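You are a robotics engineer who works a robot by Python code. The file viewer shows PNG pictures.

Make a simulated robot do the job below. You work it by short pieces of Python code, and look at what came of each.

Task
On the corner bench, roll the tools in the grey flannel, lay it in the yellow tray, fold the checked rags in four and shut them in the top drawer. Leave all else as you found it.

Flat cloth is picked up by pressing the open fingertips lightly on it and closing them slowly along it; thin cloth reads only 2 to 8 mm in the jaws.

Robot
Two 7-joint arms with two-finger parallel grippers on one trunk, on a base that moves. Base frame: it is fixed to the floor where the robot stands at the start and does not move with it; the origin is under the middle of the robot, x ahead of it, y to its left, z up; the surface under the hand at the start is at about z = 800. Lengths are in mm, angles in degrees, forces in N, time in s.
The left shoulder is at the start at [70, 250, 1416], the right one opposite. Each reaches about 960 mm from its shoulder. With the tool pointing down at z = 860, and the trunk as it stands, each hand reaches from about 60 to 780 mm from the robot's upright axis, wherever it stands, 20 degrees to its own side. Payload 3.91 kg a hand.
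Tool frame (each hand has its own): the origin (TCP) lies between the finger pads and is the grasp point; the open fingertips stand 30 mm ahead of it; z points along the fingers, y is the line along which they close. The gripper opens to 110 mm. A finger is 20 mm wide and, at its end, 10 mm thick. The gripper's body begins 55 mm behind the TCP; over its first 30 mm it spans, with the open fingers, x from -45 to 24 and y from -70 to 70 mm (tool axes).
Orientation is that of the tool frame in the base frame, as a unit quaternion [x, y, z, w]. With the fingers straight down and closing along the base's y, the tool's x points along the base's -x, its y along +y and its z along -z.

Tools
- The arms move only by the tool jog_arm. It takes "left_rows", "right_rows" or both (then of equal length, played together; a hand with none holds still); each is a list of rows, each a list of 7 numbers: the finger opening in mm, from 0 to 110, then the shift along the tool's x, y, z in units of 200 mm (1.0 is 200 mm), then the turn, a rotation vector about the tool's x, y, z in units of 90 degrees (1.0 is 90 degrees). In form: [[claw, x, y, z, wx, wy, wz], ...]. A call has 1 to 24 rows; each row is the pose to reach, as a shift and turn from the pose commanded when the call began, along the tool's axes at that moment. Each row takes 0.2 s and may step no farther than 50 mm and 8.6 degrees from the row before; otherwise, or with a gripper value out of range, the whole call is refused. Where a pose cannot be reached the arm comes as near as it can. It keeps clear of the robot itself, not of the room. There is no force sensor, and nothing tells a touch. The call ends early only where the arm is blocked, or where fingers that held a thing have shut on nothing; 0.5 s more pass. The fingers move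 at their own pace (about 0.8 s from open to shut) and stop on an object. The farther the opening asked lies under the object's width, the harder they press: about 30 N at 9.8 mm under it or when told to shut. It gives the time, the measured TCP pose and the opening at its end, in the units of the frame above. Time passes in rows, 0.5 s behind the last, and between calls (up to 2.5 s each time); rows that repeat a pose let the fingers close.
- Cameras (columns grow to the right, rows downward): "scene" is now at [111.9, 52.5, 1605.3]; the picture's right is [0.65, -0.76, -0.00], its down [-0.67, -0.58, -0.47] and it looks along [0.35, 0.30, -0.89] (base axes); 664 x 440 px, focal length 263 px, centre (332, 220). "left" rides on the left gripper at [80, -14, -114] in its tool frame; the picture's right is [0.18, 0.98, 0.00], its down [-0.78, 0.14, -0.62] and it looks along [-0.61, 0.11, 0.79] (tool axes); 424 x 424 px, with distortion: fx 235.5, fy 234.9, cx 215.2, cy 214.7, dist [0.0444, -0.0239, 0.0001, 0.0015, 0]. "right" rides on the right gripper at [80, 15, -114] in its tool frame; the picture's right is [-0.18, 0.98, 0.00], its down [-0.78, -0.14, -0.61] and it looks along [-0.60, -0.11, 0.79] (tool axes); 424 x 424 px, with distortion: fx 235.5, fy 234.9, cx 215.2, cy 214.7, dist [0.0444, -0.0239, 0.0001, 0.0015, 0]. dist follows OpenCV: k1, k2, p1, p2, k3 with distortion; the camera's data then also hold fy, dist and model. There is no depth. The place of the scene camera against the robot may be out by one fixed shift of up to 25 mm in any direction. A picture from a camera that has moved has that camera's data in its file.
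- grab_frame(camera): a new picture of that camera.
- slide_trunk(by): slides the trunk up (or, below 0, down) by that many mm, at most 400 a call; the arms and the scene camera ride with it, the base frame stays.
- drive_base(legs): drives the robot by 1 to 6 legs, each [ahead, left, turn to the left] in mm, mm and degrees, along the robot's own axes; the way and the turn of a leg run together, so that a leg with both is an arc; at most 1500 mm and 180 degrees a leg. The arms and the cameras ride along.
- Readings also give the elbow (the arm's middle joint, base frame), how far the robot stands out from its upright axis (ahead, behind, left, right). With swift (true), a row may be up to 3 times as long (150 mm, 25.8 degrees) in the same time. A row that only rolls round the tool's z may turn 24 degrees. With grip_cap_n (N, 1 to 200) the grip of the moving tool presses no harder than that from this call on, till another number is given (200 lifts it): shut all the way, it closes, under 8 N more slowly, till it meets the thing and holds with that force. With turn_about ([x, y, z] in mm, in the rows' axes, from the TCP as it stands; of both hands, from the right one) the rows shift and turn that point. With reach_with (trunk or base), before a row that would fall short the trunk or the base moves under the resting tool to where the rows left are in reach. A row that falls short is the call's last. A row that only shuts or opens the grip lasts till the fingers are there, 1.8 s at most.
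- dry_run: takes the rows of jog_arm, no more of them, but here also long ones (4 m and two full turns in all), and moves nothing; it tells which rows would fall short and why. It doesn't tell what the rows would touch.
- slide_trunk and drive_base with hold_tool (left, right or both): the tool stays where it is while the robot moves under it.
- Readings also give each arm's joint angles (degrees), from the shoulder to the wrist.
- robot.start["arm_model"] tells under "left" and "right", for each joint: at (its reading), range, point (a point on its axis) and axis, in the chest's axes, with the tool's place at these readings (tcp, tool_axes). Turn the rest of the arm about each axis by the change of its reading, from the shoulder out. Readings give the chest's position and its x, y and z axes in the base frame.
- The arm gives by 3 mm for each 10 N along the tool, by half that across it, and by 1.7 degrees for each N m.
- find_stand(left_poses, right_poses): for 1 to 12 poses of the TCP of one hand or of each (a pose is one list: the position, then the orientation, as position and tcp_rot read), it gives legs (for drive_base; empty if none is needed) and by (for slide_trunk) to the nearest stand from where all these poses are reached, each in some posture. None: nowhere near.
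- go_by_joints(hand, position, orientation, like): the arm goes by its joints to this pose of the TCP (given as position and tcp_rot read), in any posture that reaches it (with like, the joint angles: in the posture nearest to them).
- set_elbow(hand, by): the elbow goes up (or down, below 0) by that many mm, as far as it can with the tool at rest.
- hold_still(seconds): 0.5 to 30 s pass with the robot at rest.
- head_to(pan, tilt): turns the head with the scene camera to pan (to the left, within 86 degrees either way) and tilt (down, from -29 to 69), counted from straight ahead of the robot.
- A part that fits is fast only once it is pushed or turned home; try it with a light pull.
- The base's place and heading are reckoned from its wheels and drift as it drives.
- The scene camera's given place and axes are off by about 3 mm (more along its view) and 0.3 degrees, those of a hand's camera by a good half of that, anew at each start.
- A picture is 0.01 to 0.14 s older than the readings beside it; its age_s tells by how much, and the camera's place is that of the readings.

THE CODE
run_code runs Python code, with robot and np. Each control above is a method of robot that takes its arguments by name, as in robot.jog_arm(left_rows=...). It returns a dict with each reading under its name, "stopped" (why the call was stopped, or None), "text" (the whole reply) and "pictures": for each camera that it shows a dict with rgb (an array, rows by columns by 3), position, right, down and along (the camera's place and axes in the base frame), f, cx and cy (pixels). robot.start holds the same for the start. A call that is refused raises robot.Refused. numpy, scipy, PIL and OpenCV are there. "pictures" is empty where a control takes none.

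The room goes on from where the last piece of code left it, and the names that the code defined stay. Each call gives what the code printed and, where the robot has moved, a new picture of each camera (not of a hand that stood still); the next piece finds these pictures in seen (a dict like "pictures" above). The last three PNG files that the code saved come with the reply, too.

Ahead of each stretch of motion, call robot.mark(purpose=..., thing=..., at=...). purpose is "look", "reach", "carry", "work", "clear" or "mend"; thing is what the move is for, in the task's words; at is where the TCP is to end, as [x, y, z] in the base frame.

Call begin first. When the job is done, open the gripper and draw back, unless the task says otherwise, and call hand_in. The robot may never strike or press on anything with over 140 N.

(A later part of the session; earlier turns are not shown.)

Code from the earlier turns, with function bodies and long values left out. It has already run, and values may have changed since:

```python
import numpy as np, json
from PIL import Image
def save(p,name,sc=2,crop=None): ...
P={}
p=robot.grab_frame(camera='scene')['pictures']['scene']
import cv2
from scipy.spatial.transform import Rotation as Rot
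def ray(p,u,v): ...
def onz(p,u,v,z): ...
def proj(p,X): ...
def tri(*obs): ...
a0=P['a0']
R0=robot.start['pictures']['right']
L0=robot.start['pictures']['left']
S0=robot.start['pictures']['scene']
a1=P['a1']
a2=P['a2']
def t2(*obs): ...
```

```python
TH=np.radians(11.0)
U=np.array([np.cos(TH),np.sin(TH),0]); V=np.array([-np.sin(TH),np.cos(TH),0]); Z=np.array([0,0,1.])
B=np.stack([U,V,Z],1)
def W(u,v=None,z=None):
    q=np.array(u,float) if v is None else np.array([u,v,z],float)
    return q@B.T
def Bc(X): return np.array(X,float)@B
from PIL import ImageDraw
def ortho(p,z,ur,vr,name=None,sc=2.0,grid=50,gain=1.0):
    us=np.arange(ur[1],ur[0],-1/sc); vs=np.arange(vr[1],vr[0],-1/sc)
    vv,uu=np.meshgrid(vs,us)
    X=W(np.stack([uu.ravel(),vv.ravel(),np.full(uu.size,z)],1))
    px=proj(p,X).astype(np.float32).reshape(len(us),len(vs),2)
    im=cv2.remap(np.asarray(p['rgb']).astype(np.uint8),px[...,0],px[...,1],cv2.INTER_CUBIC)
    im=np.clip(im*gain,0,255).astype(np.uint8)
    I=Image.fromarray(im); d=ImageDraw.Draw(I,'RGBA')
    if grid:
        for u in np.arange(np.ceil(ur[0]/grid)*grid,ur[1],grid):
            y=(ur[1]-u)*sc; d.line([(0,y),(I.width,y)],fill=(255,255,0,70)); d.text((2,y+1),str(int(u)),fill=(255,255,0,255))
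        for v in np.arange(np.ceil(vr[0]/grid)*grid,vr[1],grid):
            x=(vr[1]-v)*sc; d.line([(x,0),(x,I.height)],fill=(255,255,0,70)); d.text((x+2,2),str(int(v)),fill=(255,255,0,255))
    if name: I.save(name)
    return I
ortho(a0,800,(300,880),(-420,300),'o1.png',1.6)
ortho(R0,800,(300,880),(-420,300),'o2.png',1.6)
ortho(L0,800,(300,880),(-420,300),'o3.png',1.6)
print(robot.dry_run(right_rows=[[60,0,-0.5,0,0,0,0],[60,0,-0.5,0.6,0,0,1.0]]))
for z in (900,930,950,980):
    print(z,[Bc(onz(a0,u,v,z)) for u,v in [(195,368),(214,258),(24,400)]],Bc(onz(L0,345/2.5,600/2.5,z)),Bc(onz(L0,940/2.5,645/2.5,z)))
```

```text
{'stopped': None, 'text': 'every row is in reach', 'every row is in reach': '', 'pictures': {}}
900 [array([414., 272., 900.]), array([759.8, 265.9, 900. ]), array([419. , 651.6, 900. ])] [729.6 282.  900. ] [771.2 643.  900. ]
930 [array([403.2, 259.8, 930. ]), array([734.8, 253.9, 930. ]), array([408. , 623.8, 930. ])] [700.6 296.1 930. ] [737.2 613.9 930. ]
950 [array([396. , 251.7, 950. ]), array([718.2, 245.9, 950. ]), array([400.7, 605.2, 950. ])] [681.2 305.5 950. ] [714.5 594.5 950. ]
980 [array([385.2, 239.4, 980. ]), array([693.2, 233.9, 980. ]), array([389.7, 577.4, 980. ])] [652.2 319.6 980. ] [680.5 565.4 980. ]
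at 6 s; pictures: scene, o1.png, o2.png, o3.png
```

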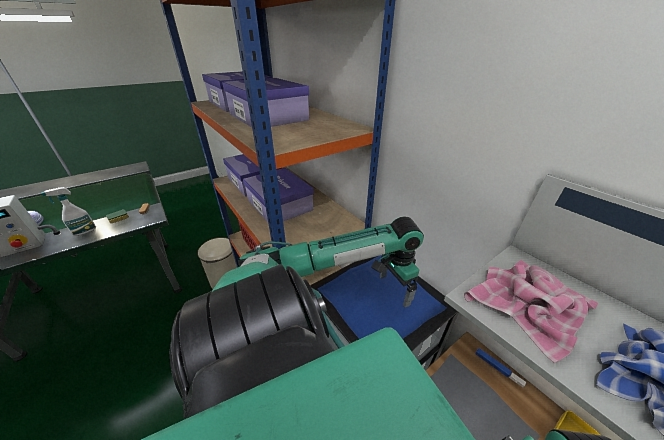

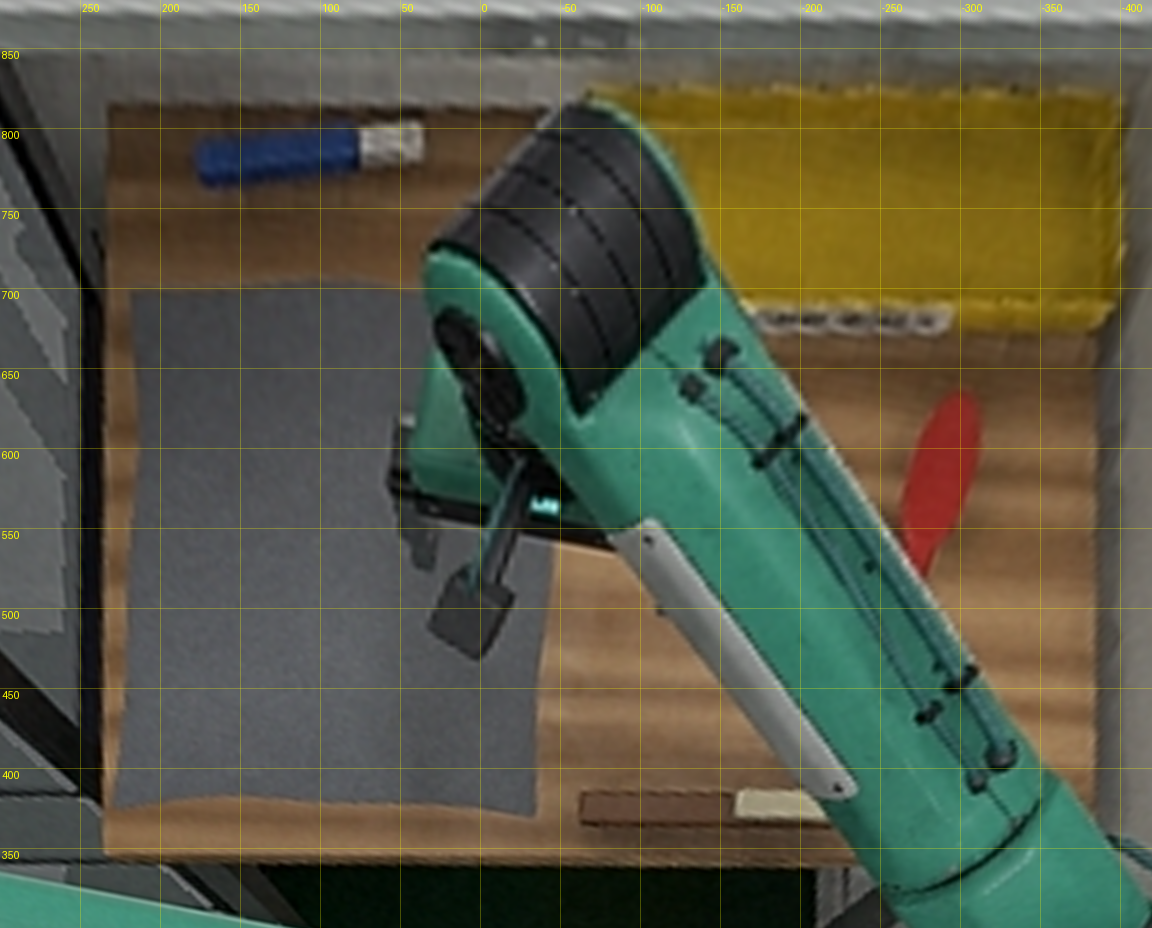

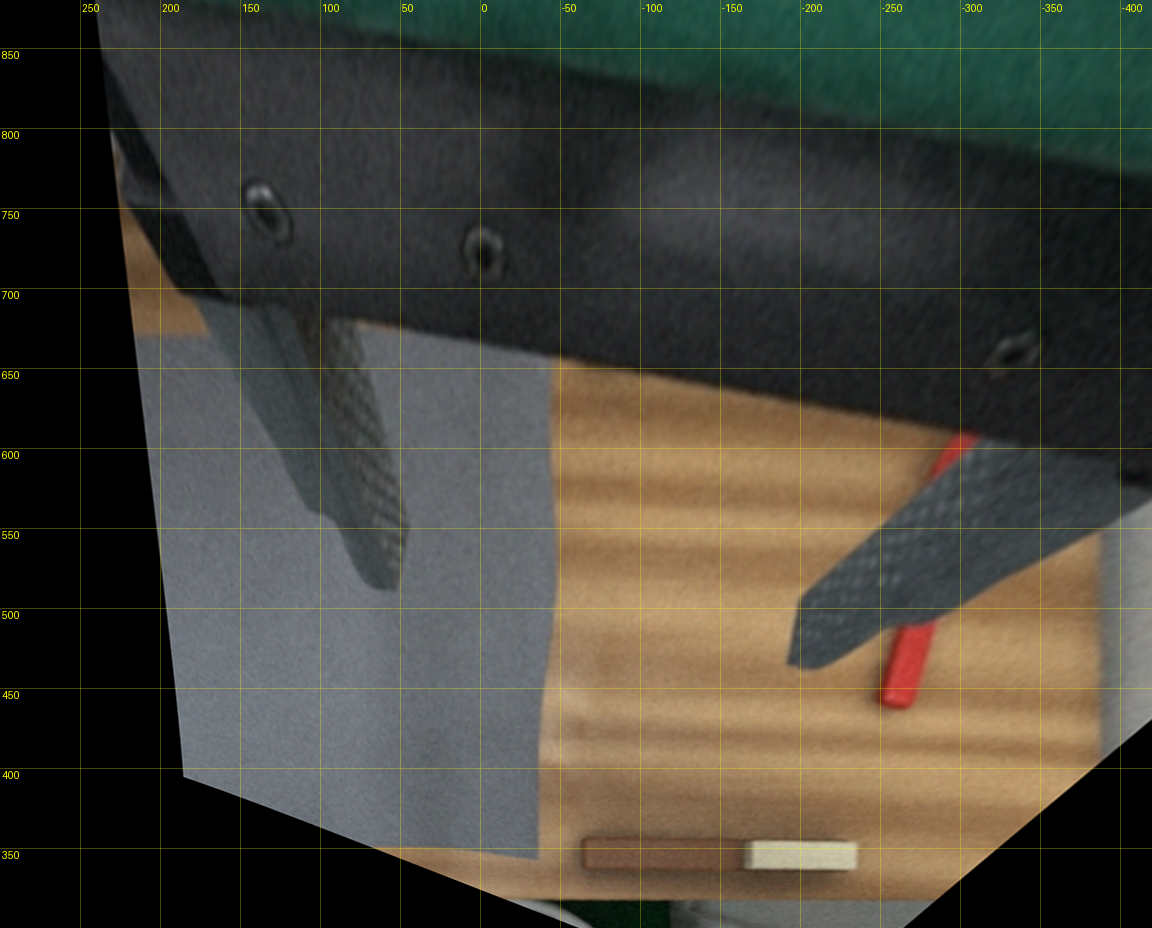

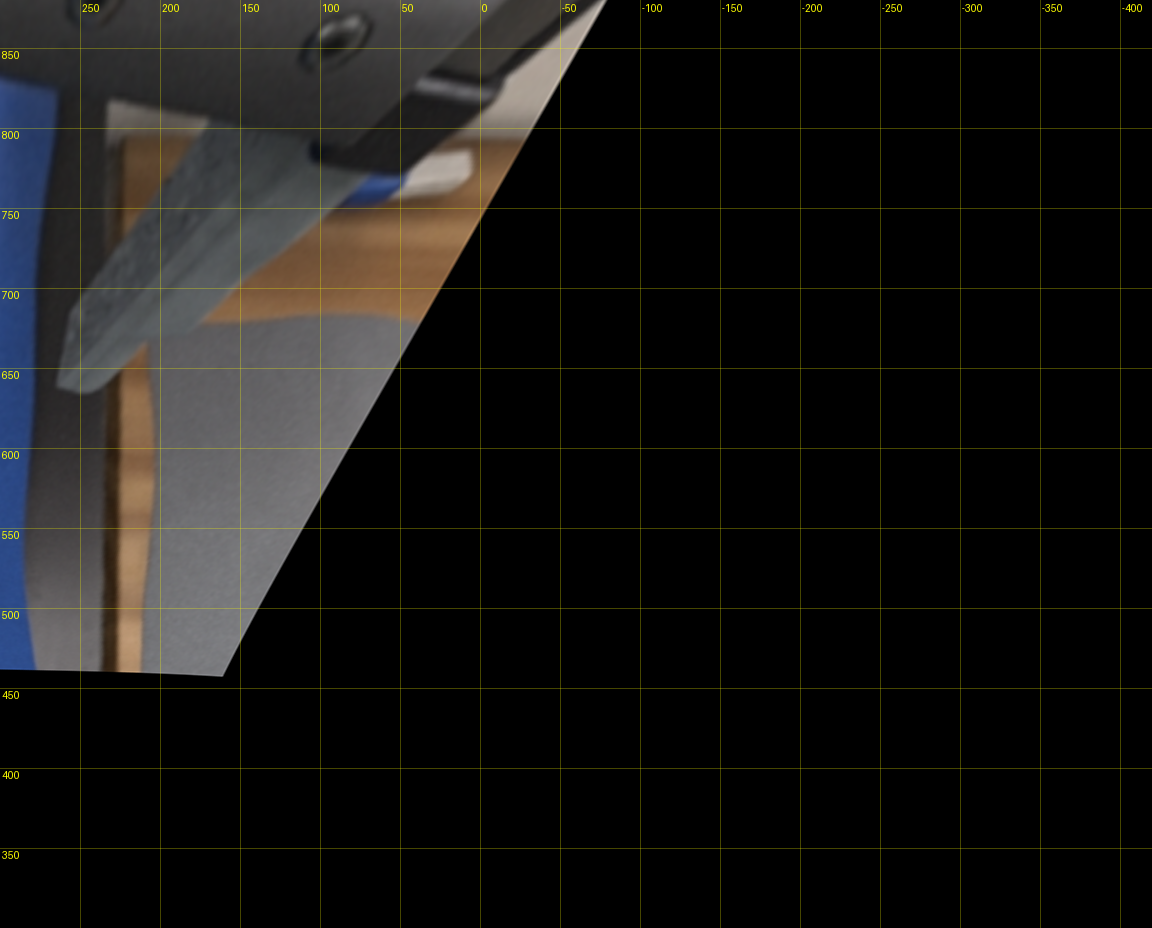

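```python
from scipy.optimize import least_squares
def sh(p,s):
    q=dict(p); q['position']=np.array(p['position'])+s; return q
known=[(a0,(161.4,294.4),(481.4,441.4,1007)),(a0,(115,293.6),(481.4,561.4,1007)),(a2,(406.4,306),(481.4,441.4,1007)),(a2,(382.6,277.2),(481.4,561.4,1007))]
pairs=[(a0,(639/2,747/2),R0,(487/2.5,97/2.5),2),(a0,(466/2,522/2),L0,(322/2.5,570/2.5),0),(a2,(280+934/5,230+510/5),L0,(322/2.5,570/2.5),0),(a0,(200+517/4,220+581/4),R0,(417/2.5,116/2.5),10),(a0,(200+648/4,220+553/4),R0,(222/2.5,212/2.5),22)]
def res(x):
    s=x[:3]; r=[]
    for p,uv,X in known: r+=list((proj(sh(p,s),X)[0]-uv)*2.5)
    for p,uv,h,uv2,dz in pairs: r+=list((onz(sh(p,s),*uv,x[3]+dz)-onz(h,*uv2,x[3]+dz))[:2])
    r+=list(s/15)
    return np.array(r)
o=least_squares(res,[0,0,0,800]); print(o.x,o.fun)
SH=o.x[:3]
def t2(*obs): 
    X,e=tri(*[(sh(p,SH) if 'dist' not in p else p,u/2,v/2) for p,u,v in obs]); return Bc(X),e
print('shelf fl',t2((a0,341,516),(a2,891,593),(S0,688,249)))
print('shelf fr',t2((a0,906,437),(a1,381,558)))
print('shelf bl',t2((a0,387,353),(a2,1023,489),(S0,792,114)))
print('shelf br',t2((a0,818,312),(a1,204,504)))
print('cab br',t2((a0,428,515),(S0,732,280),(L0,345*.8,600*.8)))
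print('cab fl',t2((a0,49,800),(a2,616,572)))
print('mat fl',t2((a0,90,766),(a2,635,577)))
print('mat br',t2((a0,407,522),(a2,893,615),(S0,707,287),(L0,380*.8,597*.8)))
for z in (0,300,600,1000,1300): print('post',z,Bc(onz(sh(a2,SH),555/2,480/2,z)),'door frame',Bc(onz(sh(a1,SH),615/2,660/2,z)))
```

```text
[-23.2  -4.2   2.2 814.6] [ 5.  -4.1  6.9 -2.2  4.7 -2.4  5.5 -0.7 -2.3 -0.9  0.9 -2.5 -7.9 -5.9
 15.4  0.1 13.  -5.2 -1.5 -0.3  0.1]
shelf fl (array([ 503.5,  233. , 1197. ]), [3.5, 1.8, 2.0])
shelf fr (array([ 516.2, -402.6, 1183.7]), [0.8, 0.8])
shelf bl (array([ 769.5,  227.1, 1210.1]), [3.2, 0.2, 3.4])
shelf br (array([ 753.5, -380.8, 1216.4]), [0.6, 0.6])
cab br (array([756.5, 272.2, 887.3]), [4.5, 14.9, 10.5])
cab fl (array([398.3, 653.8, 900.7]), [2.6, 2.6])
mat fl (array([429.4, 634.8, 888.5]), [1.2, 1.2])
mat br (array([731.4, 302.1, 897.5]), [2.1, 1.1, 1.3, 1.2])
post 0 [ 831.1 2015.2   -0. ] door frame [  559.9 -1040.      0. ]
post 300 [ 697.2 1663.8  300. ] door frame [ 470.2 -871.1  300. ]
post 600 [ 563.4 1312.5  600. ] door frame [ 380.5 -702.1  600. ]
post 1000 [ 385.   844.1 1000. ] door frame [ 260.9 -476.9 1000. ]
post 1300 [ 251.1  492.8 1300. ] door frame [ 171.2 -307.9 1300. ]
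at 6 s; pictures: none, as the robot has not moved
```

```python
def vline(*obs):
    A=[];b=[]
    for p,u,v in obs:
        o,d=ray(sh(p,SH) if 'dist' not in p else p,u,v); n=np.array([-d[1],d[0]]); n/=np.linalg.norm(n); A.append(n); b.append(n@o[:2])
    X=np.linalg.lstsq(np.array(A),np.array(b),rcond=None)[0]
    return Bc([X[0],X[1],0])
print('back post',vline((a0,15,232),(a2,375,150),(S0,245,40),(L0,1030/2.5,590/2.5)))
o,d=ray(sh(a2,SH),265,150)
for v in (680,720,760,800): 
    ob,db=Bc(o),Bc(d); print('front post',ob+db*(v-ob[1])/db[1])

AM=robot.start['arm_model']
ST=dict(robot.start)
def chest():
    return np.array(ST['chest position'],float),np.array(ST['chest axes'],float).T
def fk(h,q,ch=None):
    m=AM[h]; R=np.eye(3); t=np.zeros(3); pts=[]; axs=[]
    for i in range(7):
        a=np.array(m['axis'][i],float); a/=np.linalg.norm(a); p=np.array(m['point'][i],float)
        pts.append(R@p+t); axs.append(R@a)
        Ri=Rot.from_rotvec(a*np.radians(q[i]-m['at'][i])).as_matrix()
        t=R@(p-Ri@p)+t; R=R@Ri
    c,C=ch if ch is not None else chest()
    tcp=C@(R@np.array(m['tcp'])+t)+c
    Rt=C@R@np.array(m['tool_axes']).T
    return tcp,Rot.from_matrix(Rt).as_matrix(),np.array(pts)@C.T+c,np.array(axs)@C.T
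for h in ('left','right'):
    x=fk(h,ST[h+'_joint angles']); print(h,x[0],ST[h+'_position'],x[2][3],ST[h+'_elbow'])
def ik_step(h,q,p,R,ch=None,it=30,qref=None):
    q=np.array(q,float); rg=np.array(AM[h]['range'])
    for k in range(it):
        t,Rt,pts,axs=fk(h,q,ch)
        e=np.r_[p-t,200*Rot.from_matrix(R@Rt.T).as_rotvec()]
        if np.linalg.norm(e)<0.3: break
        J=np.vstack([np.cross(axs,t-pts).T,200*axs.T])
        free=np.ones(7)
        for _ in range(3):
            Jf=J*free
            dq=np.degrees(Jf.T@np.linalg.solve(Jf@Jf.T+25*np.eye(6),e))
            hit=((q+dq<rg[:,0])|(q+dq>rg[:,1]))&(free>0)
            if not hit.any(): break
            free[hit]=0
        dq*=min(1,10/max(1e-6,np.abs(dq).max()))
        q=np.clip(q+dq,rg[:,0],rg[:,1])
    return q,np.linalg.norm(e)
```

```text
back post [849.4 826.1   0. ]
front post [ 326.6  680.  1422. ]
front post [ 342.1  720.  1406.7]
front post [ 357.6  760.  1391.3]
front post [ 373.1  800.  1376. ]
left [ 478.6  499.2 1039.5] [481.3, 501.2, 1037.1] [ 117.3  573.1 1184. ] [117.0, 573.1, 1184.0]
right [417.5  38.2 999.8] [420.1, 40.7, 998.3] [ 231.5 -249.7 1049.4] [231.3, -249.1, 1049.0]
at 6 s; pictures: none, as the robot has not moved
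```

```python
CMD={}; GR={'left':110.,'right':110.}
def meas(h): return np.array(ST[h+'_position'],float),Rot.from_quat(ST[h+'_tcp_rot']).as_matrix()
def upd(r,reset=False):
    for k,v in r.items():
        if k not in('pictures','text'): ST[k]=v
    if reset:
        for h in ('left','right'): CMD[h]=meas(h)
    return r
def Rax(a,deg): return Rot.from_rotvec(np.array(a,float)/np.linalg.norm(a)*np.radians(deg)).as_matrix()
def ori(yaw=0,fwd=0,side=0):
    # bench frame: fingers down, closing along v; yaw about z; fwd>0: fingers point to +u; side>0: fingers point to +v
    R0_=np.stack([-U,V,-Z],1)
    return Rax(U,side)@Rax(V,-fwd)@Rax(Z,yaw)@R0_
def show(hs=('left','right')):
    for h in hs:
        p,R=meas(h)
        print(h,'tcp',Bc(p),'err',Bc(p-CMD[h][0]),'w',ST[h+'_gripper_width'],'elb',Bc(ST[h+'_elbow']),'q',np.array(ST[h+'_joint angles']))
    print('chest',Bc(ST['chest position']),'t',ST['clock'],'stopped',ST['stopped'])
def cam(c):
    p=robot.grab_frame(camera=c)['pictures'][c]
    return sh(p,SH) if c=='scene' else p
robot.mark(purpose="reach",thing="tools on the corner bench",at=[401,139,998])
r=upd(robot.drive_base(legs=[[-19,98,0]]),True)
r=upd(robot.head_to(pan=0,tilt=50),True); show(); print(ST['robot x, y, heading'])
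b0=cam('scene'); bR=cam('right'); bL=cam('left')
save(b0,'s0.png',2)
```

```text
left tcp [ 569.4  498.6 1036.9] err [0. 0. 0.] w 110.1 elb [ 226.1  638.6 1184.2] q [  6.8  54.2  -6.4 102.5  55.4 -98.5  14. ]
right tcp [420.3  58.9 998.8] err [0. 0. 0.] w 110.1 elb [ 179.4 -188.3 1049.9] q [  22.1    2.   -51.7  104.    20.5 -115.3   58.2]
chest [   4.4  101.1 1415.5] t 9.0 stopped None
[-20.6, 97.3, -0.3]
at 9 s; pictures: scene, right, left, s0.png
```

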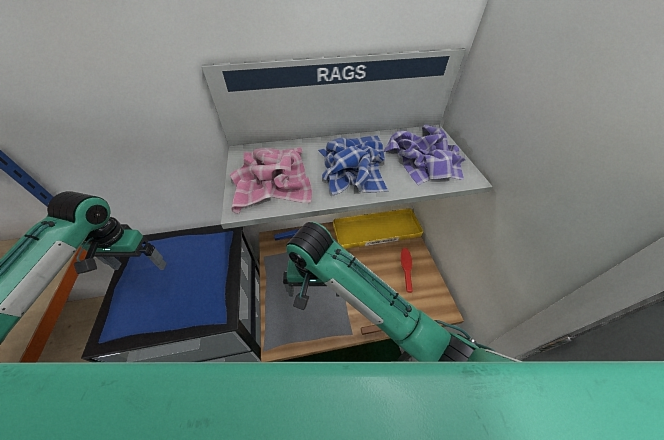

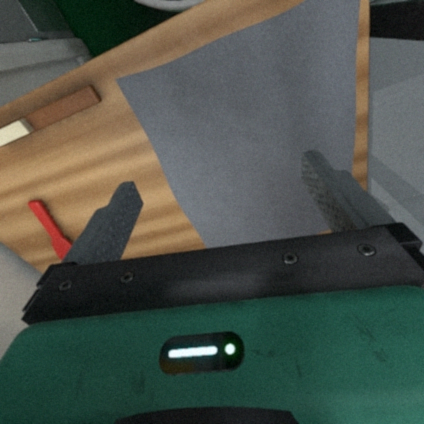

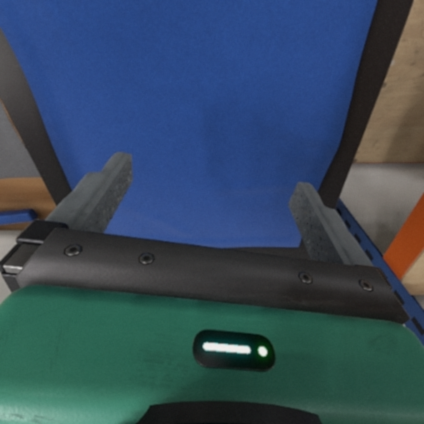

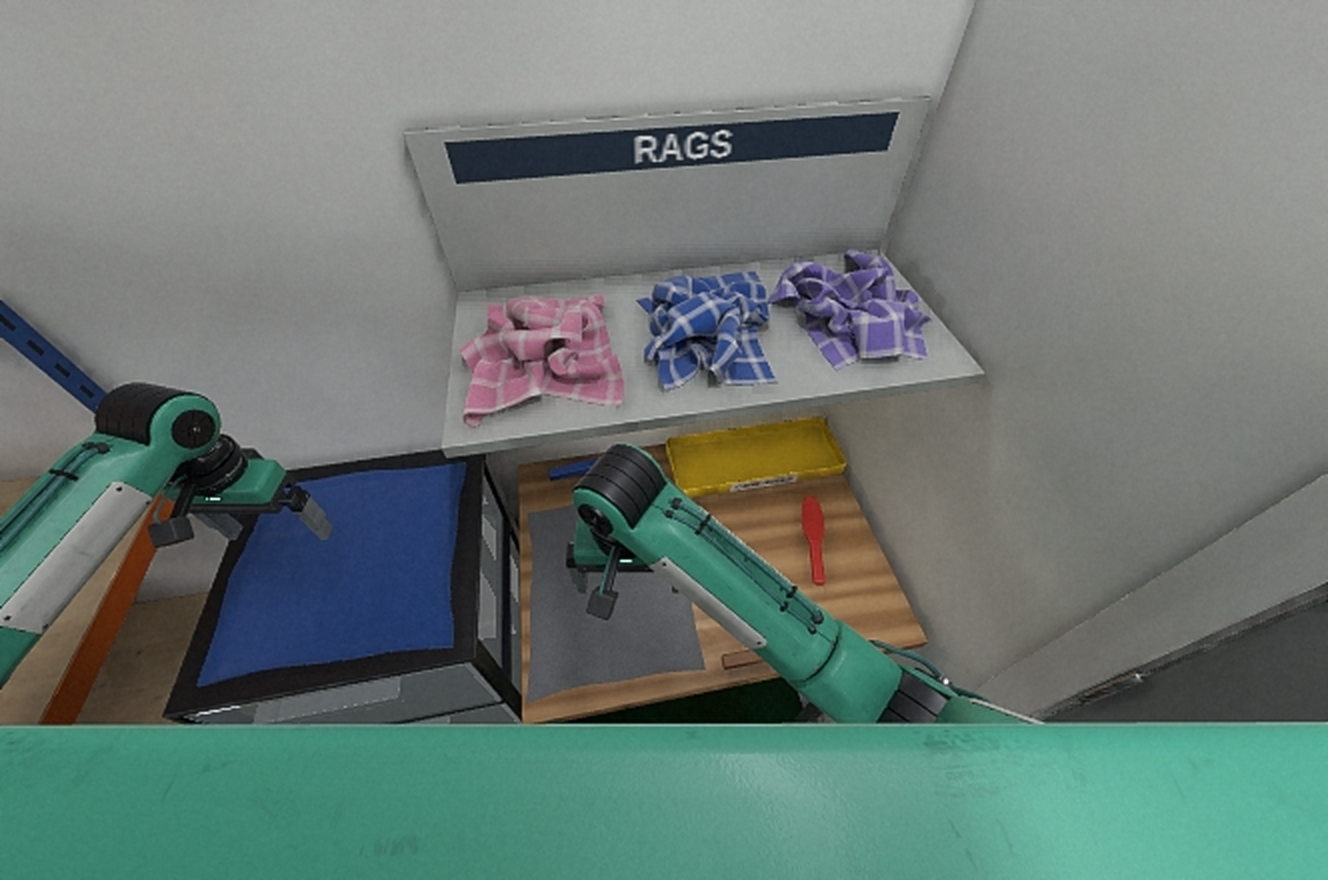

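```python
def T(*obs):
    X,e=tri(*obs); return Bc(X),e
print('fl corner',T((R0,195,39),(bR,117,79)))
print('brown end',T((R0,167,46.5),(bR,92,85)),T((R0,174.5,63),(bR,101,99.5)))
print('red end',T((R0,86,181),(bR,34,201)))
a0s=sh(a0,SH)
print('shelf fl',T((a0s,341/2,516/2),(b0,442/2,447/2)))
print('shelf fr',T((a0s,906/2,437/2),(b0,984/2,373/2)))
print('shelf bl',T((a0s,387/2,353/2),(b0,457/2,291/2)))
print('bench fl',T((a0s,441/2,811/2),(b0,522/2,721/2)))
print('fl corner',T((a0s,639/2,747/2),(b0,704/2,669/2)))
save(bR,'r.png',2.5)
ortho(bR,800,(300,750),(-420,300),'o2.png',1.6)
ortho(b0,800,(300,880),(-420,300),'o1.png',1.6)
```

```text
fl corner (array([344.1, -34.5, 799.7]), [0.6, 0.6])
brown end (array([339. , -64.9, 800.8]), [0.4, 0.4]) (array([355.2, -63.8, 803.5]), [0.6, 0.6])
red end (array([ 438. , -250.4,  808.5]), [0.1, 0.1])
shelf fl (array([ 500.6,  230.7, 1205.4]), [0.1, 0.1])
shelf fr (array([ 497. , -385.1, 1203.2]), [1.1, 1.1])
shelf bl (array([ 764. ,  226.2, 1216.3]), [0.5, 0.5])
bench fl (array([326.5, 236.4, 792.7]), [4.0, 4.0])
fl corner (array([346.2, -33.9, 799.7]), [0.8, 0.8])
at 9 s; pictures: r.png, o2.png, o1.png
```

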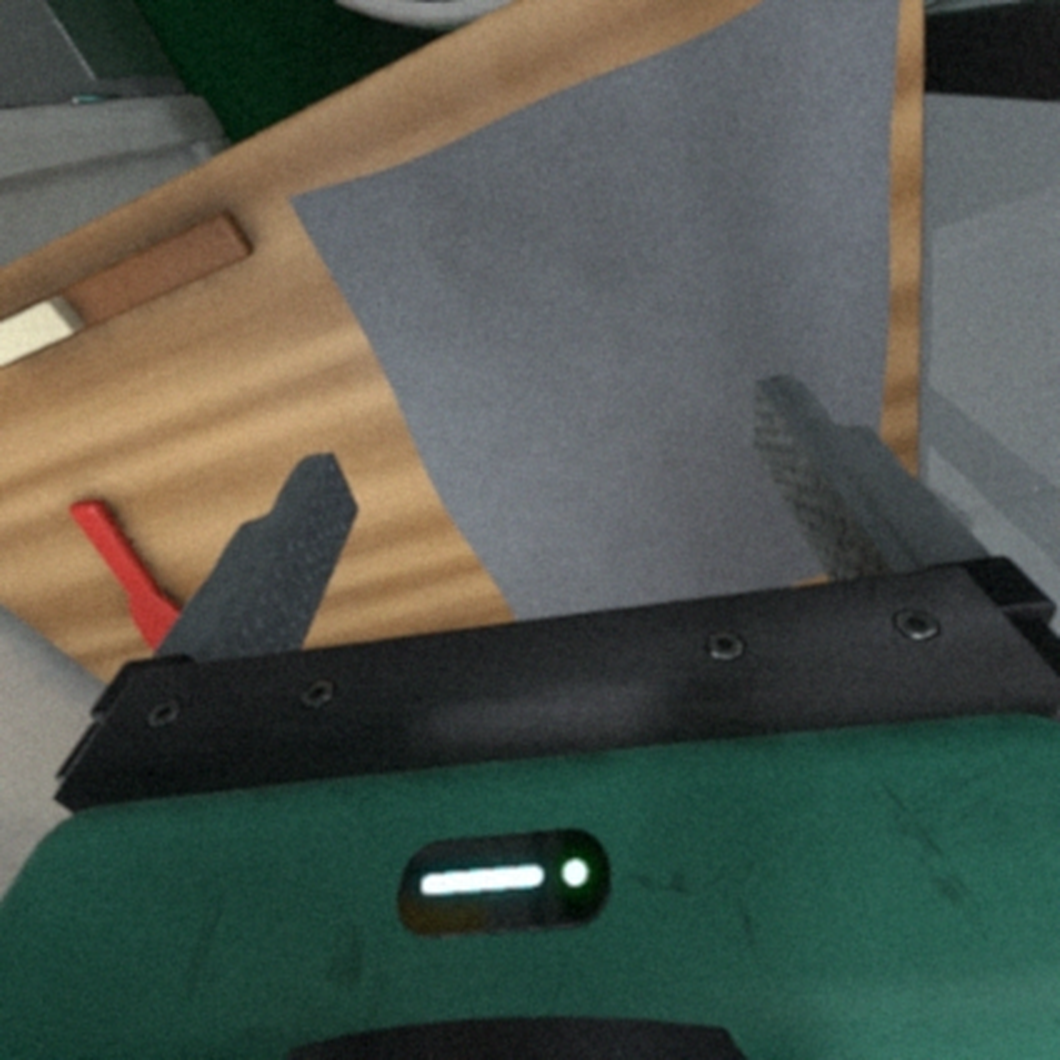

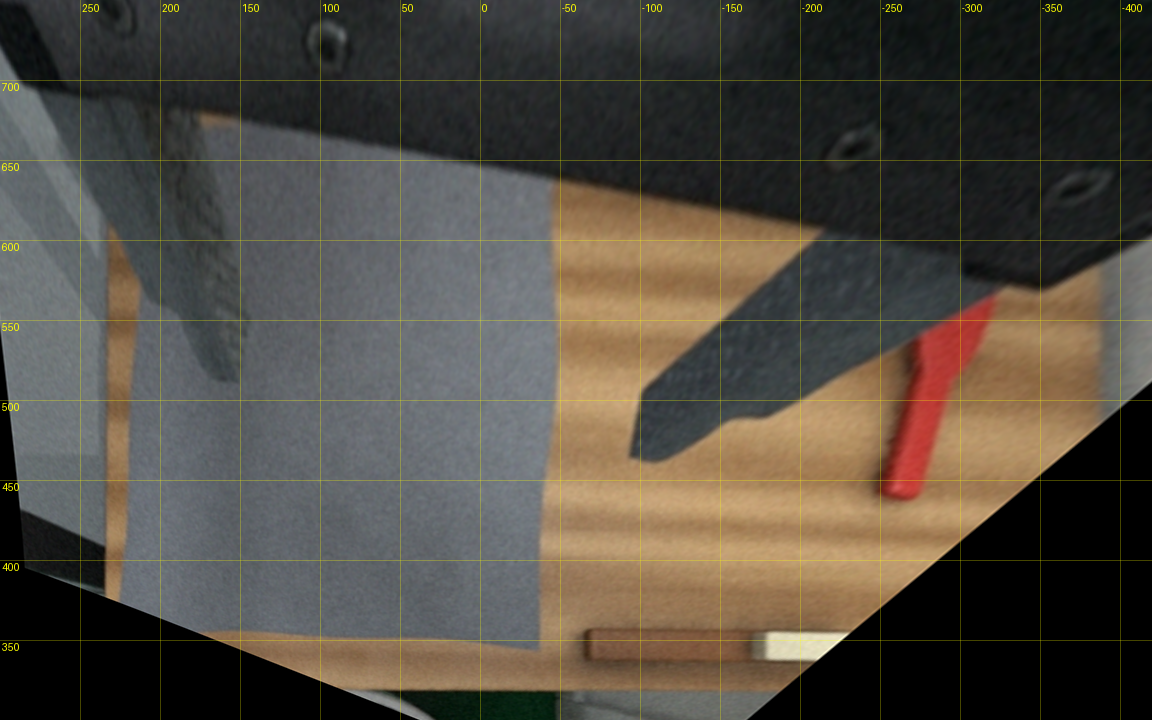

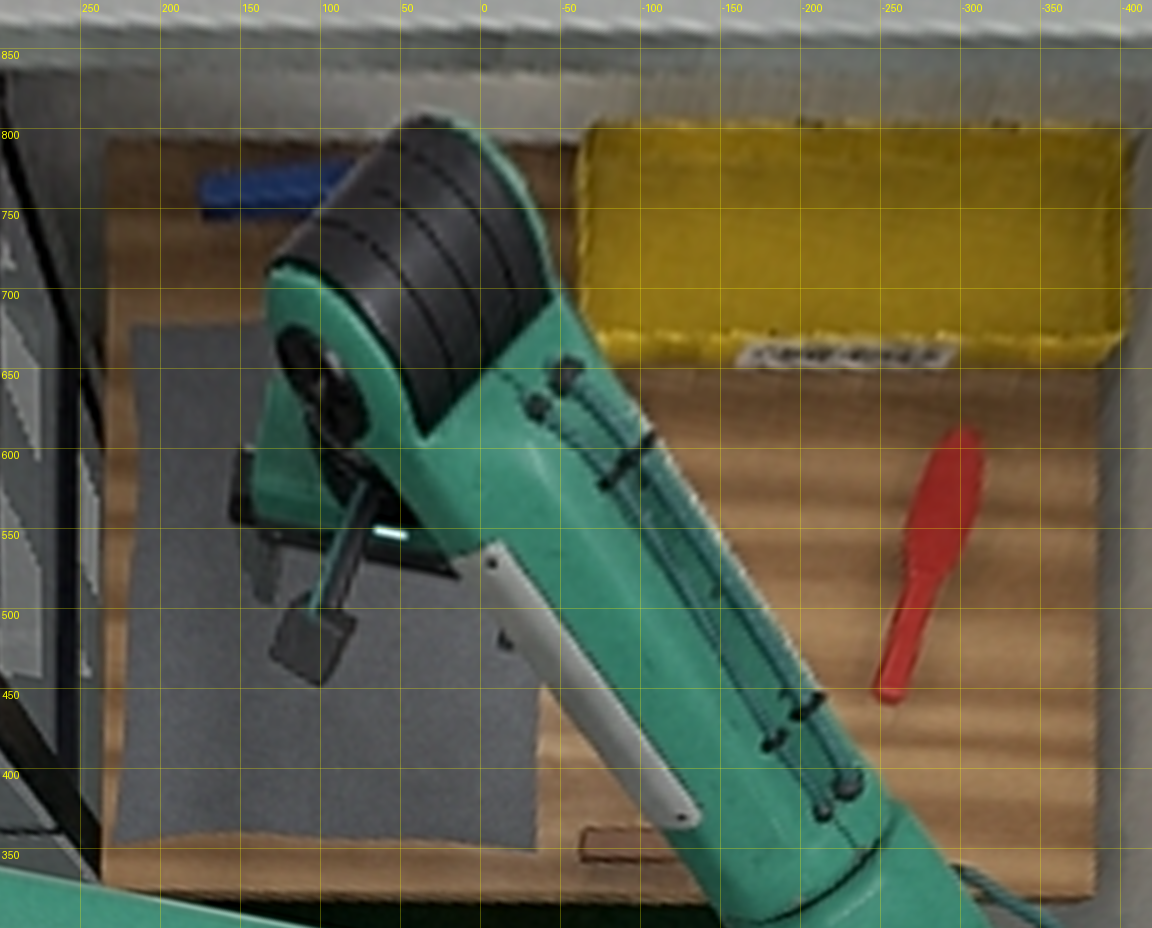

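```python
from scipy.spatial.transform import Slerp
def spline(h,wps,start=None,n=None,step=42,rot=7.6,blend=40,ease=True):
    """wps: list of (bench uvz, R or None, opening or None). Returns poses on a path with rounded corners."""
    p0,R0_,g0=start if start is not None else (CMD[h][0],CMD[h][1],GR[h])
    ps=[p0];Rs=[R0_];gs=[g0]
    for w in wps:
        ps.append(W(w[0])); Rs.append(w[1] if len(w)>1 and w[1] is not None else Rs[-1]); gs.append(w[2] if len(w)>2 and w[2] is not None else gs[-1])
    ps=np.array(ps); 
    cost=[max(np.linalg.norm(ps[i+1]-ps[i])/step,np.degrees(Rot.from_matrix(Rs[i].T@Rs[i+1]).magnitude())/rot,1e-3) for i in range(len(ps)-1)]
    s=np.r_[0,np.cumsum(cost)]
    sl=Slerp(s,Rot.from_matrix(np.array(Rs)))
    def pos(t):
        p=np.array([np.interp(t,s,ps[:,k]) for k in range(3)])
        for i in range(1,len(ps)-1):
            va=(ps[i]-ps[i-1])/cost[i-1]; vb=(ps[i+1]-ps[i])/cost[i]
            d=min(cost[i-1]/2,cost[i]/2,blend/max(np.linalg.norm(va),np.linalg.norm(vb),1e-6))
            if d>0 and abs(t-s[i])<d:
                a=(t-s[i]+d)/(2*d); return (1-a)**2*(ps[i]-va*d)+2*a*(1-a)*ps[i]+a*a*(ps[i]+vb*d)
        return p
    if n is None: n=int(np.ceil(s[-1]+(1.0 if ease and s[-1]>1.5 else 0)-1e-6))
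    n=max(n,1); w=np.ones(n)
    if ease and n>=3: w[0]=0.6; w[-1]=0.45
    ts=np.cumsum(w)/w.sum()*s[-1]
    return [(pos(t),sl(min(t,s[-1])).as_matrix(),float(np.interp(t,s,gs))) for t in ts]
def both(lw,rw,**k):
    n=max(len(spline('left',lw,**k)),len(spline('right',rw,**k)))
    return dict(left=spline('left',lw,n=n,**k),right=spline('right',rw,n=n,**k))
def rows(h,poses,ref=None):
    p0,R0_=ref or CMD[h]
    return [[float(np.clip(g,0,110))]+[float(x) for x in R0_.T@(p-p0)/200]+[float(x) for x in np.degrees(Rot.from_matrix(R0_.T@R).as_rotvec())/90] for p,R,g in poses]
def predict(h,poses,every=4):
    q=np.array(ST[h+'_joint angles']); off=meas(h)[0]-fk(h,q)[0]
    for i,(p,R,g) in enumerate(poses):
        q,e=ik_step(h,q,p-off,R)
        if i%every==every-1 or i==len(poses)-1:
            pts=fk(h,q)[2]; print(' ',h,i,'tcp',Bc(p),'elb',Bc(pts[3]),'wr',Bc(pts[5]),'q',np.round(q),'e%.0f'%e)
def dry(left=None,right=None):
    a={}
    for h,ps in (('left',left),('right',right)):
        if ps:
            if len(ps)>24: ps=[ps[int(round(i))] for i in np.linspace(0,len(ps)-1,24)]
            a[h+'_rows']=rows(h,ps)
    t=robot.dry_run(**a)['text']; print('dry:',t); return t.startswith('every row')
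def run(left=None,right=None,quiet=False,**kw):
    D={h:ps for h,ps in (('left',left),('right',right)) if ps}
    n=max(len(v) for v in D.values())
    for h in D: D[h]=D[h]+[D[h][-1]]*(n-len(D[h]))
    k=int(np.ceil(n/24)); cuts=np.round(np.linspace(0,n,k+1)).astype(int)
    for a,b in zip(cuts[:-1],cuts[1:]):
        r=upd(robot.jog_arm(**{h+'_rows':rows(h,D[h][a:b]) for h in D},**kw))
        for h in D: CMD[h]=D[h][b-1][:2]; GR[h]=D[h][b-1][2]
        if r['stopped']:
            print('STOPPED',r['stopped'],r['text']); show(tuple(D))
            for h in D: CMD[h]=meas(h)
            raise RuntimeError('stopped')
    if not quiet: show(tuple(D))
    return r
def mark(pu,thing,uvz): robot.mark(purpose=pu,thing=thing,at=[round(float(x)) for x in W(uvz)])
def hold(h,g,n=1,at=None):
    p,R=(at[:2] if at is not None else CMD[h]); return [(p,R,float(g))]*n
pr=spline('right',[((347,-150,890),ori(90),50)])
predict('right',pr)
if dry(right=pr):
    mark('reach','brown brush',(347,-150,890)); run(right=pr)
    c1=cam('right'); s1=cam('scene'); save(c1,'r.png',2); ortho(c1,806,(300,500),(-280,50),'o1.png',3,grid=20); ortho(s1,800,(300,880),(-420,300),'o2.png',1.6)
```

```text
right 3 tcp [401.5   5.4 970.9] elb [ 168.7 -266.8 1059.5] wr [ 399.9    3.9 1162.2] q [  23.   13.  -56.  108.   28. -109.   36.] e0
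  right 7 tcp [380.6 -54.1 939.9] elb [ 152.1 -345.3 1086.3] wr [ 378.6  -55.5 1131.2] q [  25.   26.  -61.  111.   35. -100.   10.] e0
  right 11 tcp [ 359.8 -113.6  909. ] elb [ 132.7 -408.8 1123.1] wr [ 357.4 -115.1 1100.3] q [ 27.  36. -67. 112.  39. -89. -18.] e0
  right 14 tcp [ 347. -150.  890.] elb [ 120.3 -439.3 1147.2] wr [ 344.4 -151.8 1081.3] q [ 28.  42. -71. 112.  40. -82. -36.] e0
dry: every row is in reach
STOPPED stopped in row 9 (right hand): the arm was blocked; the commanded pose is now the measured one clock: 11.3
left_position: [463.5, 598.1, 1037.0]
left_tcp_rot: [0.002, 1.0, -0.002, 0.001]
left_gripper_width: 110.1
left_joint angles: [6.8, 54.2, -6.4, 102.4, 55.4, -98.5, 13.9]
left_elbow: [100.1, 670.0, 1184.2]
right_position: [384.1, 28.7, 943.9]
right_tcp_rot: [-0.433, 0.901, -0.002, -0.003]
right_gripper_width: 73.6
right_joint angles: [24.6, 23.7, -60.4, 110.7, 33.5, -101.3, 13.2]
right_elbow: [213.9, -297.7, 1081.0]
right joints allow a turn about the tool's z of: [170.0, -230.0]
trunk travel left (down, up): [-851.0, 89.0]
robot x, y, heading: [-20.6, 97.3, -0.4]
stands out: [530.0, 290.0, 660.0, 470.0]
chest position: [-16.2, 99.9, 1415.5]
chest axes: [[1.0, -0.0028, -0.0021], [0.0027, 1.0, -0.0019], [0.0021, 0.0018, 1.0]]
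head pan, tilt: [-0.1, 50.0]
stopped in row 9 (right hand): the arm was blocked; the commanded pose is now the measured one
right tcp [382.5 -45.1 943.9] err [ 35.5 104.9  53.9] w 73.6 elb [ 153.2 -333.  1081. ] q [  24.6   23.7  -60.4  110.7   33.5 -101.3   13.2]
chest [   3.2  101.2 1415.5] t 11.3 stopped stopped in row 9 (right hand): the arm was blocked; the commanded pose is now the measured one
Traceback (most recent call last):
  File "code11", line 65, in <module>
    mark('reach','brown brush',(347,-150,890)); run(right=pr)
                                                ~~~^^^^^^^^^^
  File "code11", line 56, in run
    raise RuntimeError('stopped')
RuntimeError: stopped
at 11 s; pictures: scene, right
```

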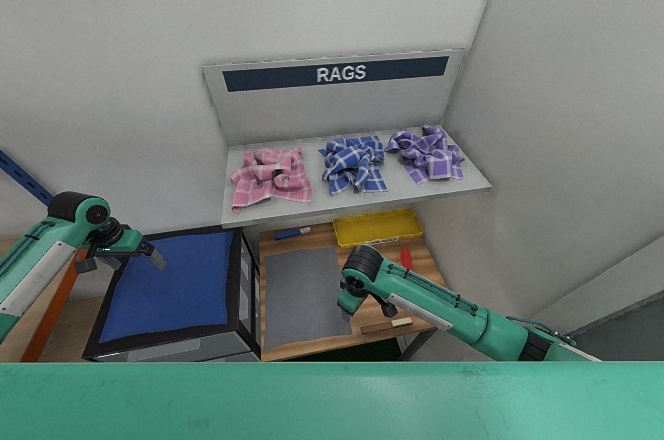

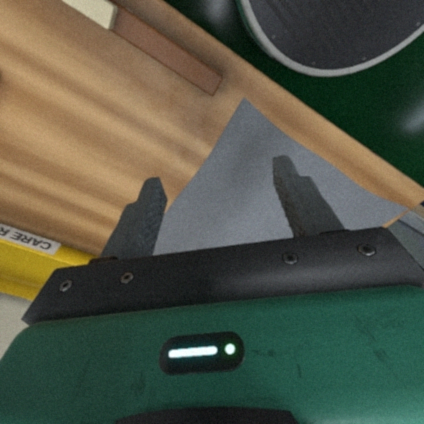

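```python
BOX={'wallR':((-2000,-900,0),(2000,-388,3000)),'wallB':((795,-2000,0),(1500,2000,3000)),
     'shelf':((495,-400,1183),(800,233,1207)),'panel':((765,-400,1183),(800,233,1420)),
     'bench':((318,-390,770),(795,236,800)),'cab':((392,268,0),(795,660,902)),'rack':((330,740,0),(800,1700,2200))}
def sdf(X,lo,hi):
    lo=np.array(lo,float);hi=np.array(hi,float); d=np.abs(X-(lo+hi)/2)-(hi-lo)/2
    return np.linalg.norm(np.maximum(d,0),axis=-1)+np.minimum(d.max(-1),0)
def body(h,q,g,p=None,R=None,ch=None):
    t,Rt,pts,_=fk(h,q,ch)
    if p is None: p,R=t,Rt
    S=[]
    for a in np.linspace(0,1,6): S.append(('upper',pts[1]*(1-a)+pts[3]*a,72))
    for a in np.linspace(0.1,1,10): S.append(('fore',pts[3]*(1-a)+pts[5]*a,60 if a<0.35 else 50))
    S.append(('wrist',pts[5],58))
    S.append(('neck',p+R@[0,0,-140],45))
    yb=max(58,g/2+15)
    for x in(-45,24):
        for y in(-yb,0,yb):
            for z in(-55,-85): S.append(('body',p+R@[x,y,z],0))
    for y in (-58,58):
        for x in (-30,24): S.append(('body',p+R@[x,y,-115],0))
    S.append(('cam',p+R@[82,-14 if h=='left' else 15,-116],26))
    return S
def clearance(h,q,g,p=None,R=None,ch=None):
    S=body(h,q,g,p,R,ch); X=Bc(np.array([s[1] for s in S])); r=np.array([s[2] for s in S]); best=(1e9,)
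    for n,(lo,hi) in BOX.items():
        d=sdf(X,lo,hi)-r; i=d.argmin()
        if d[i]<best[0]: best=(round(float(d[i]),1),S[i][0],n)
    return best
def predict(h,poses,every=0,q=None,ch=None,verbose=True):
    q0=np.array(ST[h+'_joint angles']); off=meas(h)[0]-fk(h,q0)[0]
    q=q0 if q is None else np.array(q,float); worst=(1e9,); emax=0; ev=[]
    for i,(p,R,g) in enumerate(poses):
        q,e=ik_step(h,q,p-off,R,ch); c=clearance(h,q,g,p,R,ch); emax=max(emax,e)
        if c[0]<worst[0]: worst=c+(i,)
        pts=fk(h,q,ch)[2]; ev.append(Bc(pts[3])[1])
        if every and i%every==every-1: print(' ',h,i,'tcp',Bc(p),'elb',Bc(pts[3]),'q',np.round(q),c)
    if verbose: print(' pred',h,len(poses),'rows; worst',worst,'ikerr %.0f'%emax,'elb v %.0f..%.0f'%(min(ev),max(ev)),'end elb',Bc(pts[3]),'q',np.round(q))
    return worst[0],emax,q
def family(h,p,R,q=None,ch=None,d=6,n=30):
    q=np.array(ST[h+'_joint angles'] if q is None else q,float); rg=np.array(AM[h]['range'])
    q,e=ik_step(h,q,p,R,ch,it=200); out=[q] if e<1 else []
    for sg in(1,-1):
        qq=q.copy(); prev=None; L=[]
        for k in range(n):
            t,Rt,pts,axs=fk(h,qq,ch); J=np.vstack([np.cross(axs,t-pts).T,200*axs.T]); nv=np.linalg.svd(J)[2][-1]
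            if prev is None: nv=nv*sg*np.sign(nv[2]+1e-9)
            elif nv@prev<0: nv=-nv
            prev=nv; q2=qq+nv*d*1.5
            if (q2<rg[:,0]).any() or (q2>rg[:,1]).any(): break
            qq,e=ik_step(h,q2,p,R,ch)
            if e>1: break
            L.append(qq)
        out=out+L if sg>0 else L[::-1]+out
    return out
_run=run
def run(left=None,right=None,minc=12,**kw):
    for h,ps in (('left',left),('right',right)):
        if ps:
            c,e,q=predict(h,ps)
            if c<minc: raise RuntimeError('too close, not run')
    if not dry(left,right): raise RuntimeError('not in reach, not run')
    return _run(left,right,**kw)
print(clearance('right',ST['right_joint angles'],70))
for q in family('right',W(347,-150,890),ori(90)):
    print(np.round(q),Bc(fk('right',q)[2][3]),clearance('right',q,50))
s1=cam('scene'); c1=cam('right'); ortho(s1,800,(300,880),(-420,300),'o2.png',1.6); save(c1,'r.png',2.5)
```

```text
(-17.5, 'upper', 'wallR')
[  86.   24. -146.  111.   55.  -40.    5.] [ 350.9 -379.5 1370.9] (-63.5, 'upper', 'wallR')
[  83.   28. -142.  111.   55.  -44.    1.] [ 334.2 -399.2 1354. ] (-83.2, 'upper', 'wallR')
[  79.   31. -136.  111.   55.  -48.   -3.] [ 316.3 -416.  1336.1] (-100.0, 'upper', 'wallR')
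[  75.   34. -131.  111.   54.  -52.   -7.] [ 297.9 -430.  1317.8] (-114.0, 'upper', 'wallR')
[  71.   37. -125.  111.   53.  -56.  -10.] [ 279.3 -441.  1299.3] (-125.0, 'upper', 'wallR')
[  67.   39. -120.  111.   52.  -59.  -13.] [ 260.6 -449.2 1280.9] (-133.2, 'upper', 'wallR')
[  62.   41. -114.  111.   51.  -62.  -16.] [ 242.3 -454.9 1262.8] (-138.9, 'upper', 'wallR')
[  58.   42. -108.  111.   50.  -66.  -19.] [ 224.2 -458.2 1245. ] (-142.2, 'upper', 'wallR')
[  53.   43. -102.  111.   49.  -69.  -22.] [ 206.4 -459.4 1227.7] (-143.4, 'upper', 'wallR')
[ 48.  43. -95. 111.  47. -71. -25.] [ 188.9 -458.7 1210.6] (-142.7, 'upper', 'wallR')
[ 43.  44. -89. 111.  46. -74. -27.] [ 171.7 -456.  1193.9] (-140.0, 'upper', 'wallR')
[ 38.  43. -83. 111.  44. -77. -30.] [ 154.7 -451.4 1177.4] (-135.4, 'upper', 'wallR')
[ 33.  43. -77. 111.  42. -80. -33.] [ 137.7 -444.9 1161.1] (-128.9, 'upper', 'wallR')
[ 28.  42. -71. 111.  40. -82. -36.] [ 120.9 -436.3 1144.9] (-120.3, 'upper', 'wallR')
[ 24.  40. -65. 111.  38. -85. -39.] [ 104.2 -425.6 1128.9] (-109.6, 'upper', 'wallR')
[ 19.  38. -59. 111.  36. -87. -43.] [  87.7 -412.6 1113.1] (-96.6, 'upper', 'wallR')
[ 15.  36. -53. 111.  33. -90. -46.] [  71.5 -397.1 1097.7] (-81.1, 'upper', 'wallR')
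[ 11.  33. -48. 111.  30. -92. -50.] [  55.8 -379.1 1082.9] (-63.1, 'upper', 'wallR')
[  7.  30. -43. 111.  27. -94. -54.] [  40.9 -358.5 1069. ] (-42.5, 'upper', 'wallR')
[  4.  27. -38. 111.  24. -97. -59.] [  27.1 -335.5 1056.2] (-19.5, 'upper', 'wallR')
[  1.  23. -33. 111.  20. -98. -63.] [  14.7 -310.2 1044.8] (5.8, 'upper', 'wallR')
[  -1.   19.  -29.  111.   17. -100.  -68.] [   4.1 -283.  1035.2] (33.0, 'upper', 'wallR')
[  -3.   15.  -24.  111.   13. -101.  -73.] [  -4.7 -254.2 1027.4] (61.8, 'upper', 'wallR')
[  -5.   11.  -20.  111.    9. -102.  -78.] [ -11.4 -224.1 1021.8] (91.9, 'upper', 'wallR')
[  -7.    7.  -17.  111.    4. -103.  -83.] [ -15.8 -193.2 1018.3] (122.4, 'wrist', 'shelf')
[  -8.    2.  -13.  111.    0. -103.  -88.] [ -18.  -161.7 1017.1] (122.4, 'wrist', 'shelf')
[  -9.   -3.   -9.  111.   -4. -103.  -93.] [ -17.8 -130.  1018.1] (122.4, 'wrist', 'shelf')
[ -10.   -7.   -6.  111.   -8. -102.  -99.] [ -15.3  -98.4 1021.5] (122.4, 'wrist', 'shelf')
[ -10.  -12.   -2.  111.  -13. -101. -104.] [ -10.3  -67.2 1027.2] (122.3, 'wrist', 'shelf')
[ -10.  -17.    2.  111.  -17. -100. -109.] [  -3.   -36.9 1035.2] (122.3, 'wrist', 'shelf')
[ -10.  -22.    5.  111.  -21.  -98. -114.] [   6.6   -7.7 1045.4] (122.3, 'wrist', 'shelf')
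at 11 s; pictures: o2.png, r.png
```

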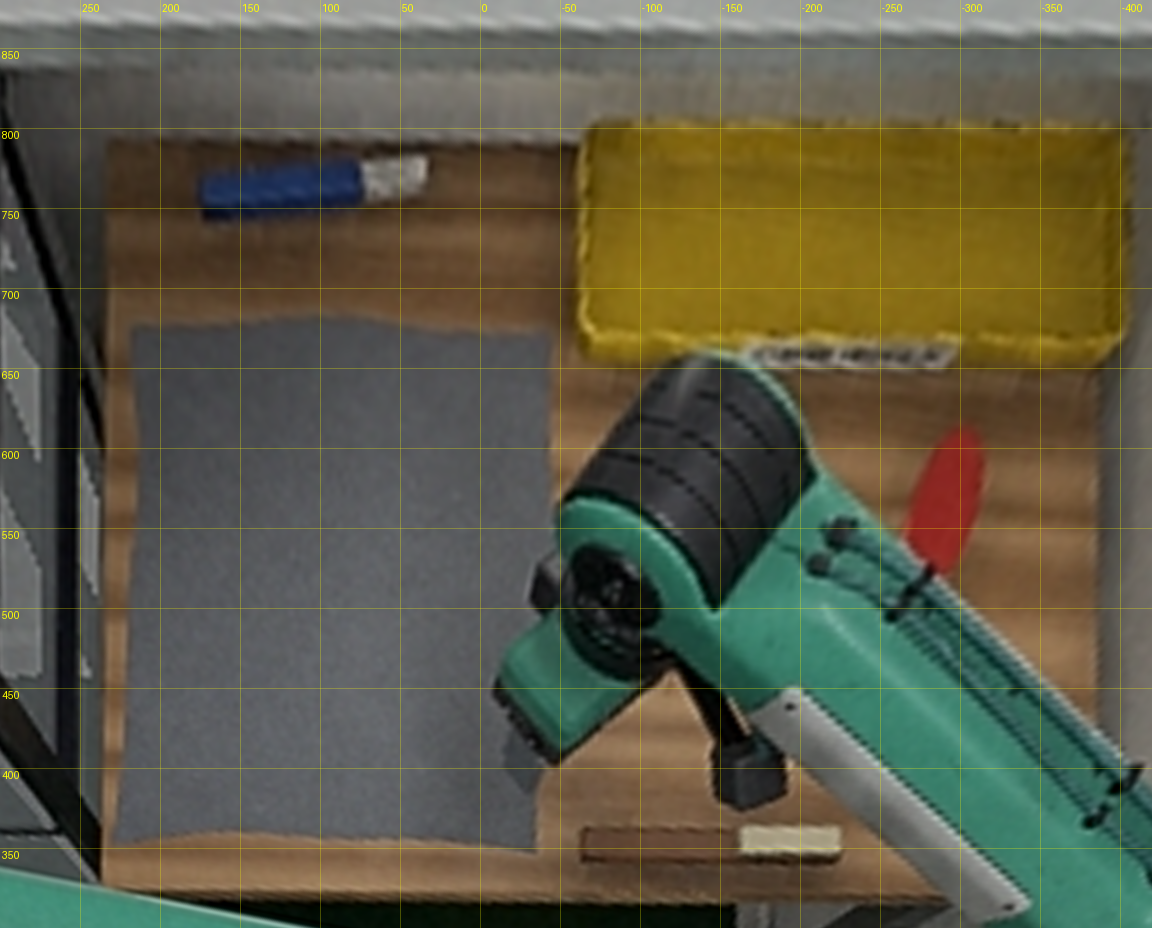

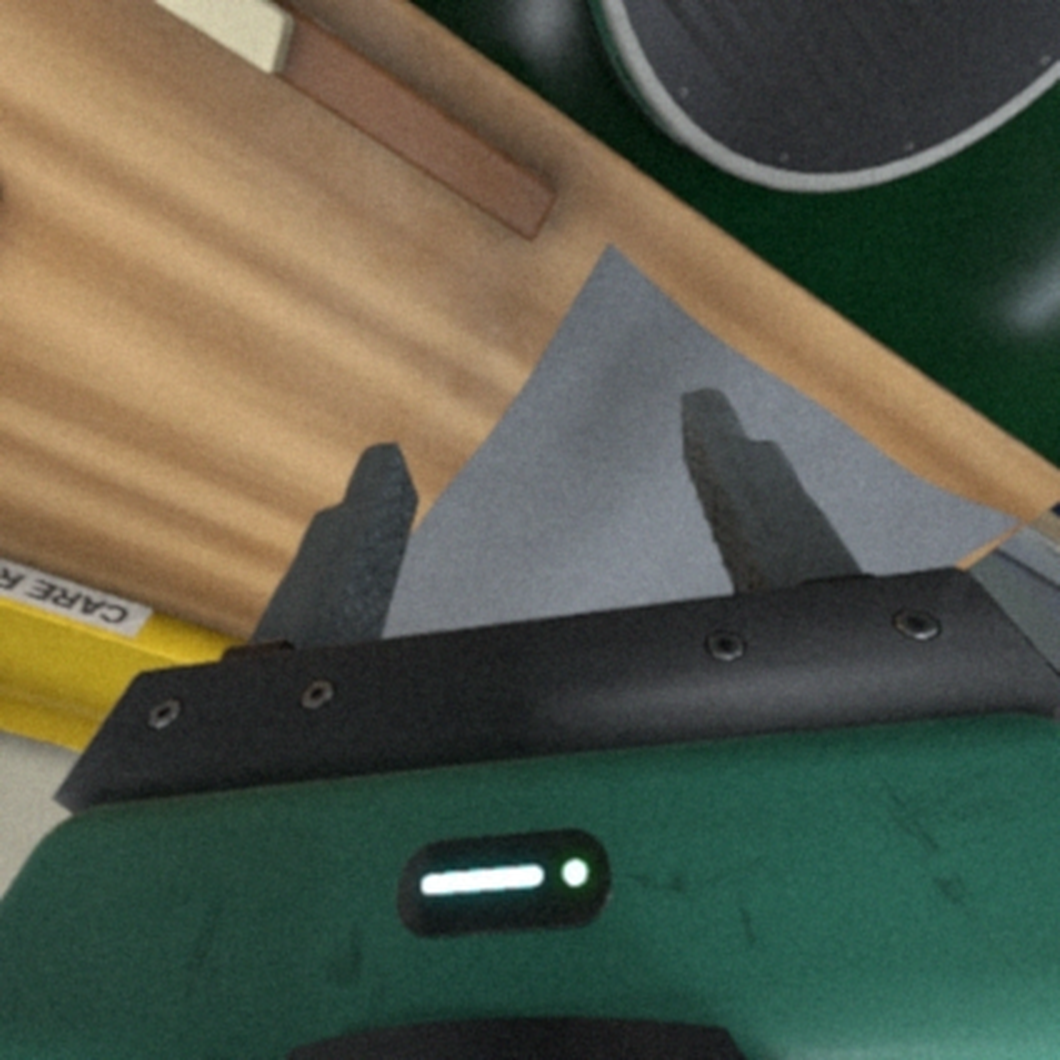

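```python
def jpath(h,q1,g=None,q0=None,ch=None,verbose=True):
    q0=np.array(ST[h+'_joint angles'] if q0 is None else q0,float); out=[]
    for a in np.linspace(0,1,13)[1:]:
        q=q0*(1-a)+np.array(q1)*a; t=fk(h,q,ch)[0]; out.append((Bc(t),clearance(h,q,GR[h] if g is None else g,ch=ch)))
    if verbose:
        for o in out[::2]+[out[-1]]: print('   ',o)
    return min(o[1][0] for o in out)
def gbj(h,uvz,R,like):
    r=upd(robot.go_by_joints(hand=h,position=[float(x) for x in W(uvz)],orientation=[float(x) for x in Rot.from_matrix(R).as_quat()],like=[float(x) for x in like]))
    CMD[h]=meas(h) if r['stopped'] else (W(uvz),R)
    show((h,))
    if r['stopped']: raise RuntimeError('stopped')
GR['right']=ST['right_gripper_width']
q1,e=ik_step('right',[-7,7,-17,111,4,-103,-83],W(347,-150,890),ori(90))
c=jpath('right',q1)
if c>-6:
    mark('mend','elbow off the wall, hand over the brown brush',(347,-150,890))
    gbj('right',(347,-150,890),ori(90),q1)
    c2=cam('right'); save(c2,'r.png',2); ortho(c2,806,(300,440),(-260,0),'o1.png',4,grid=20); ortho(c1,806,(300,440),(-260,0),'o2.png',4,grid=20)
```

```text
(array([384.8, -44.8, 946.1]), (-6.4, 'upper', 'wallR'))
    (array([393.4, -47.3, 946.7]), (16.2, 'upper', 'wallR'))
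    (array([397.4, -58.6, 942.7]), (39.2, 'upper', 'wallR'))
    (array([394.8, -77.8, 933.5]), (62.6, 'upper', 'wallR'))
    (array([ 383.6, -103.4,  919.2]), (86.2, 'wrist', 'shelf'))
    (array([ 362.1, -133.7,  900.5]), (108.3, 'wrist', 'shelf'))
    (array([ 347., -150.,  890.]), (122.1, 'upper', 'wallR'))
at 11 s; pictures: none, as the robot has not moved
```

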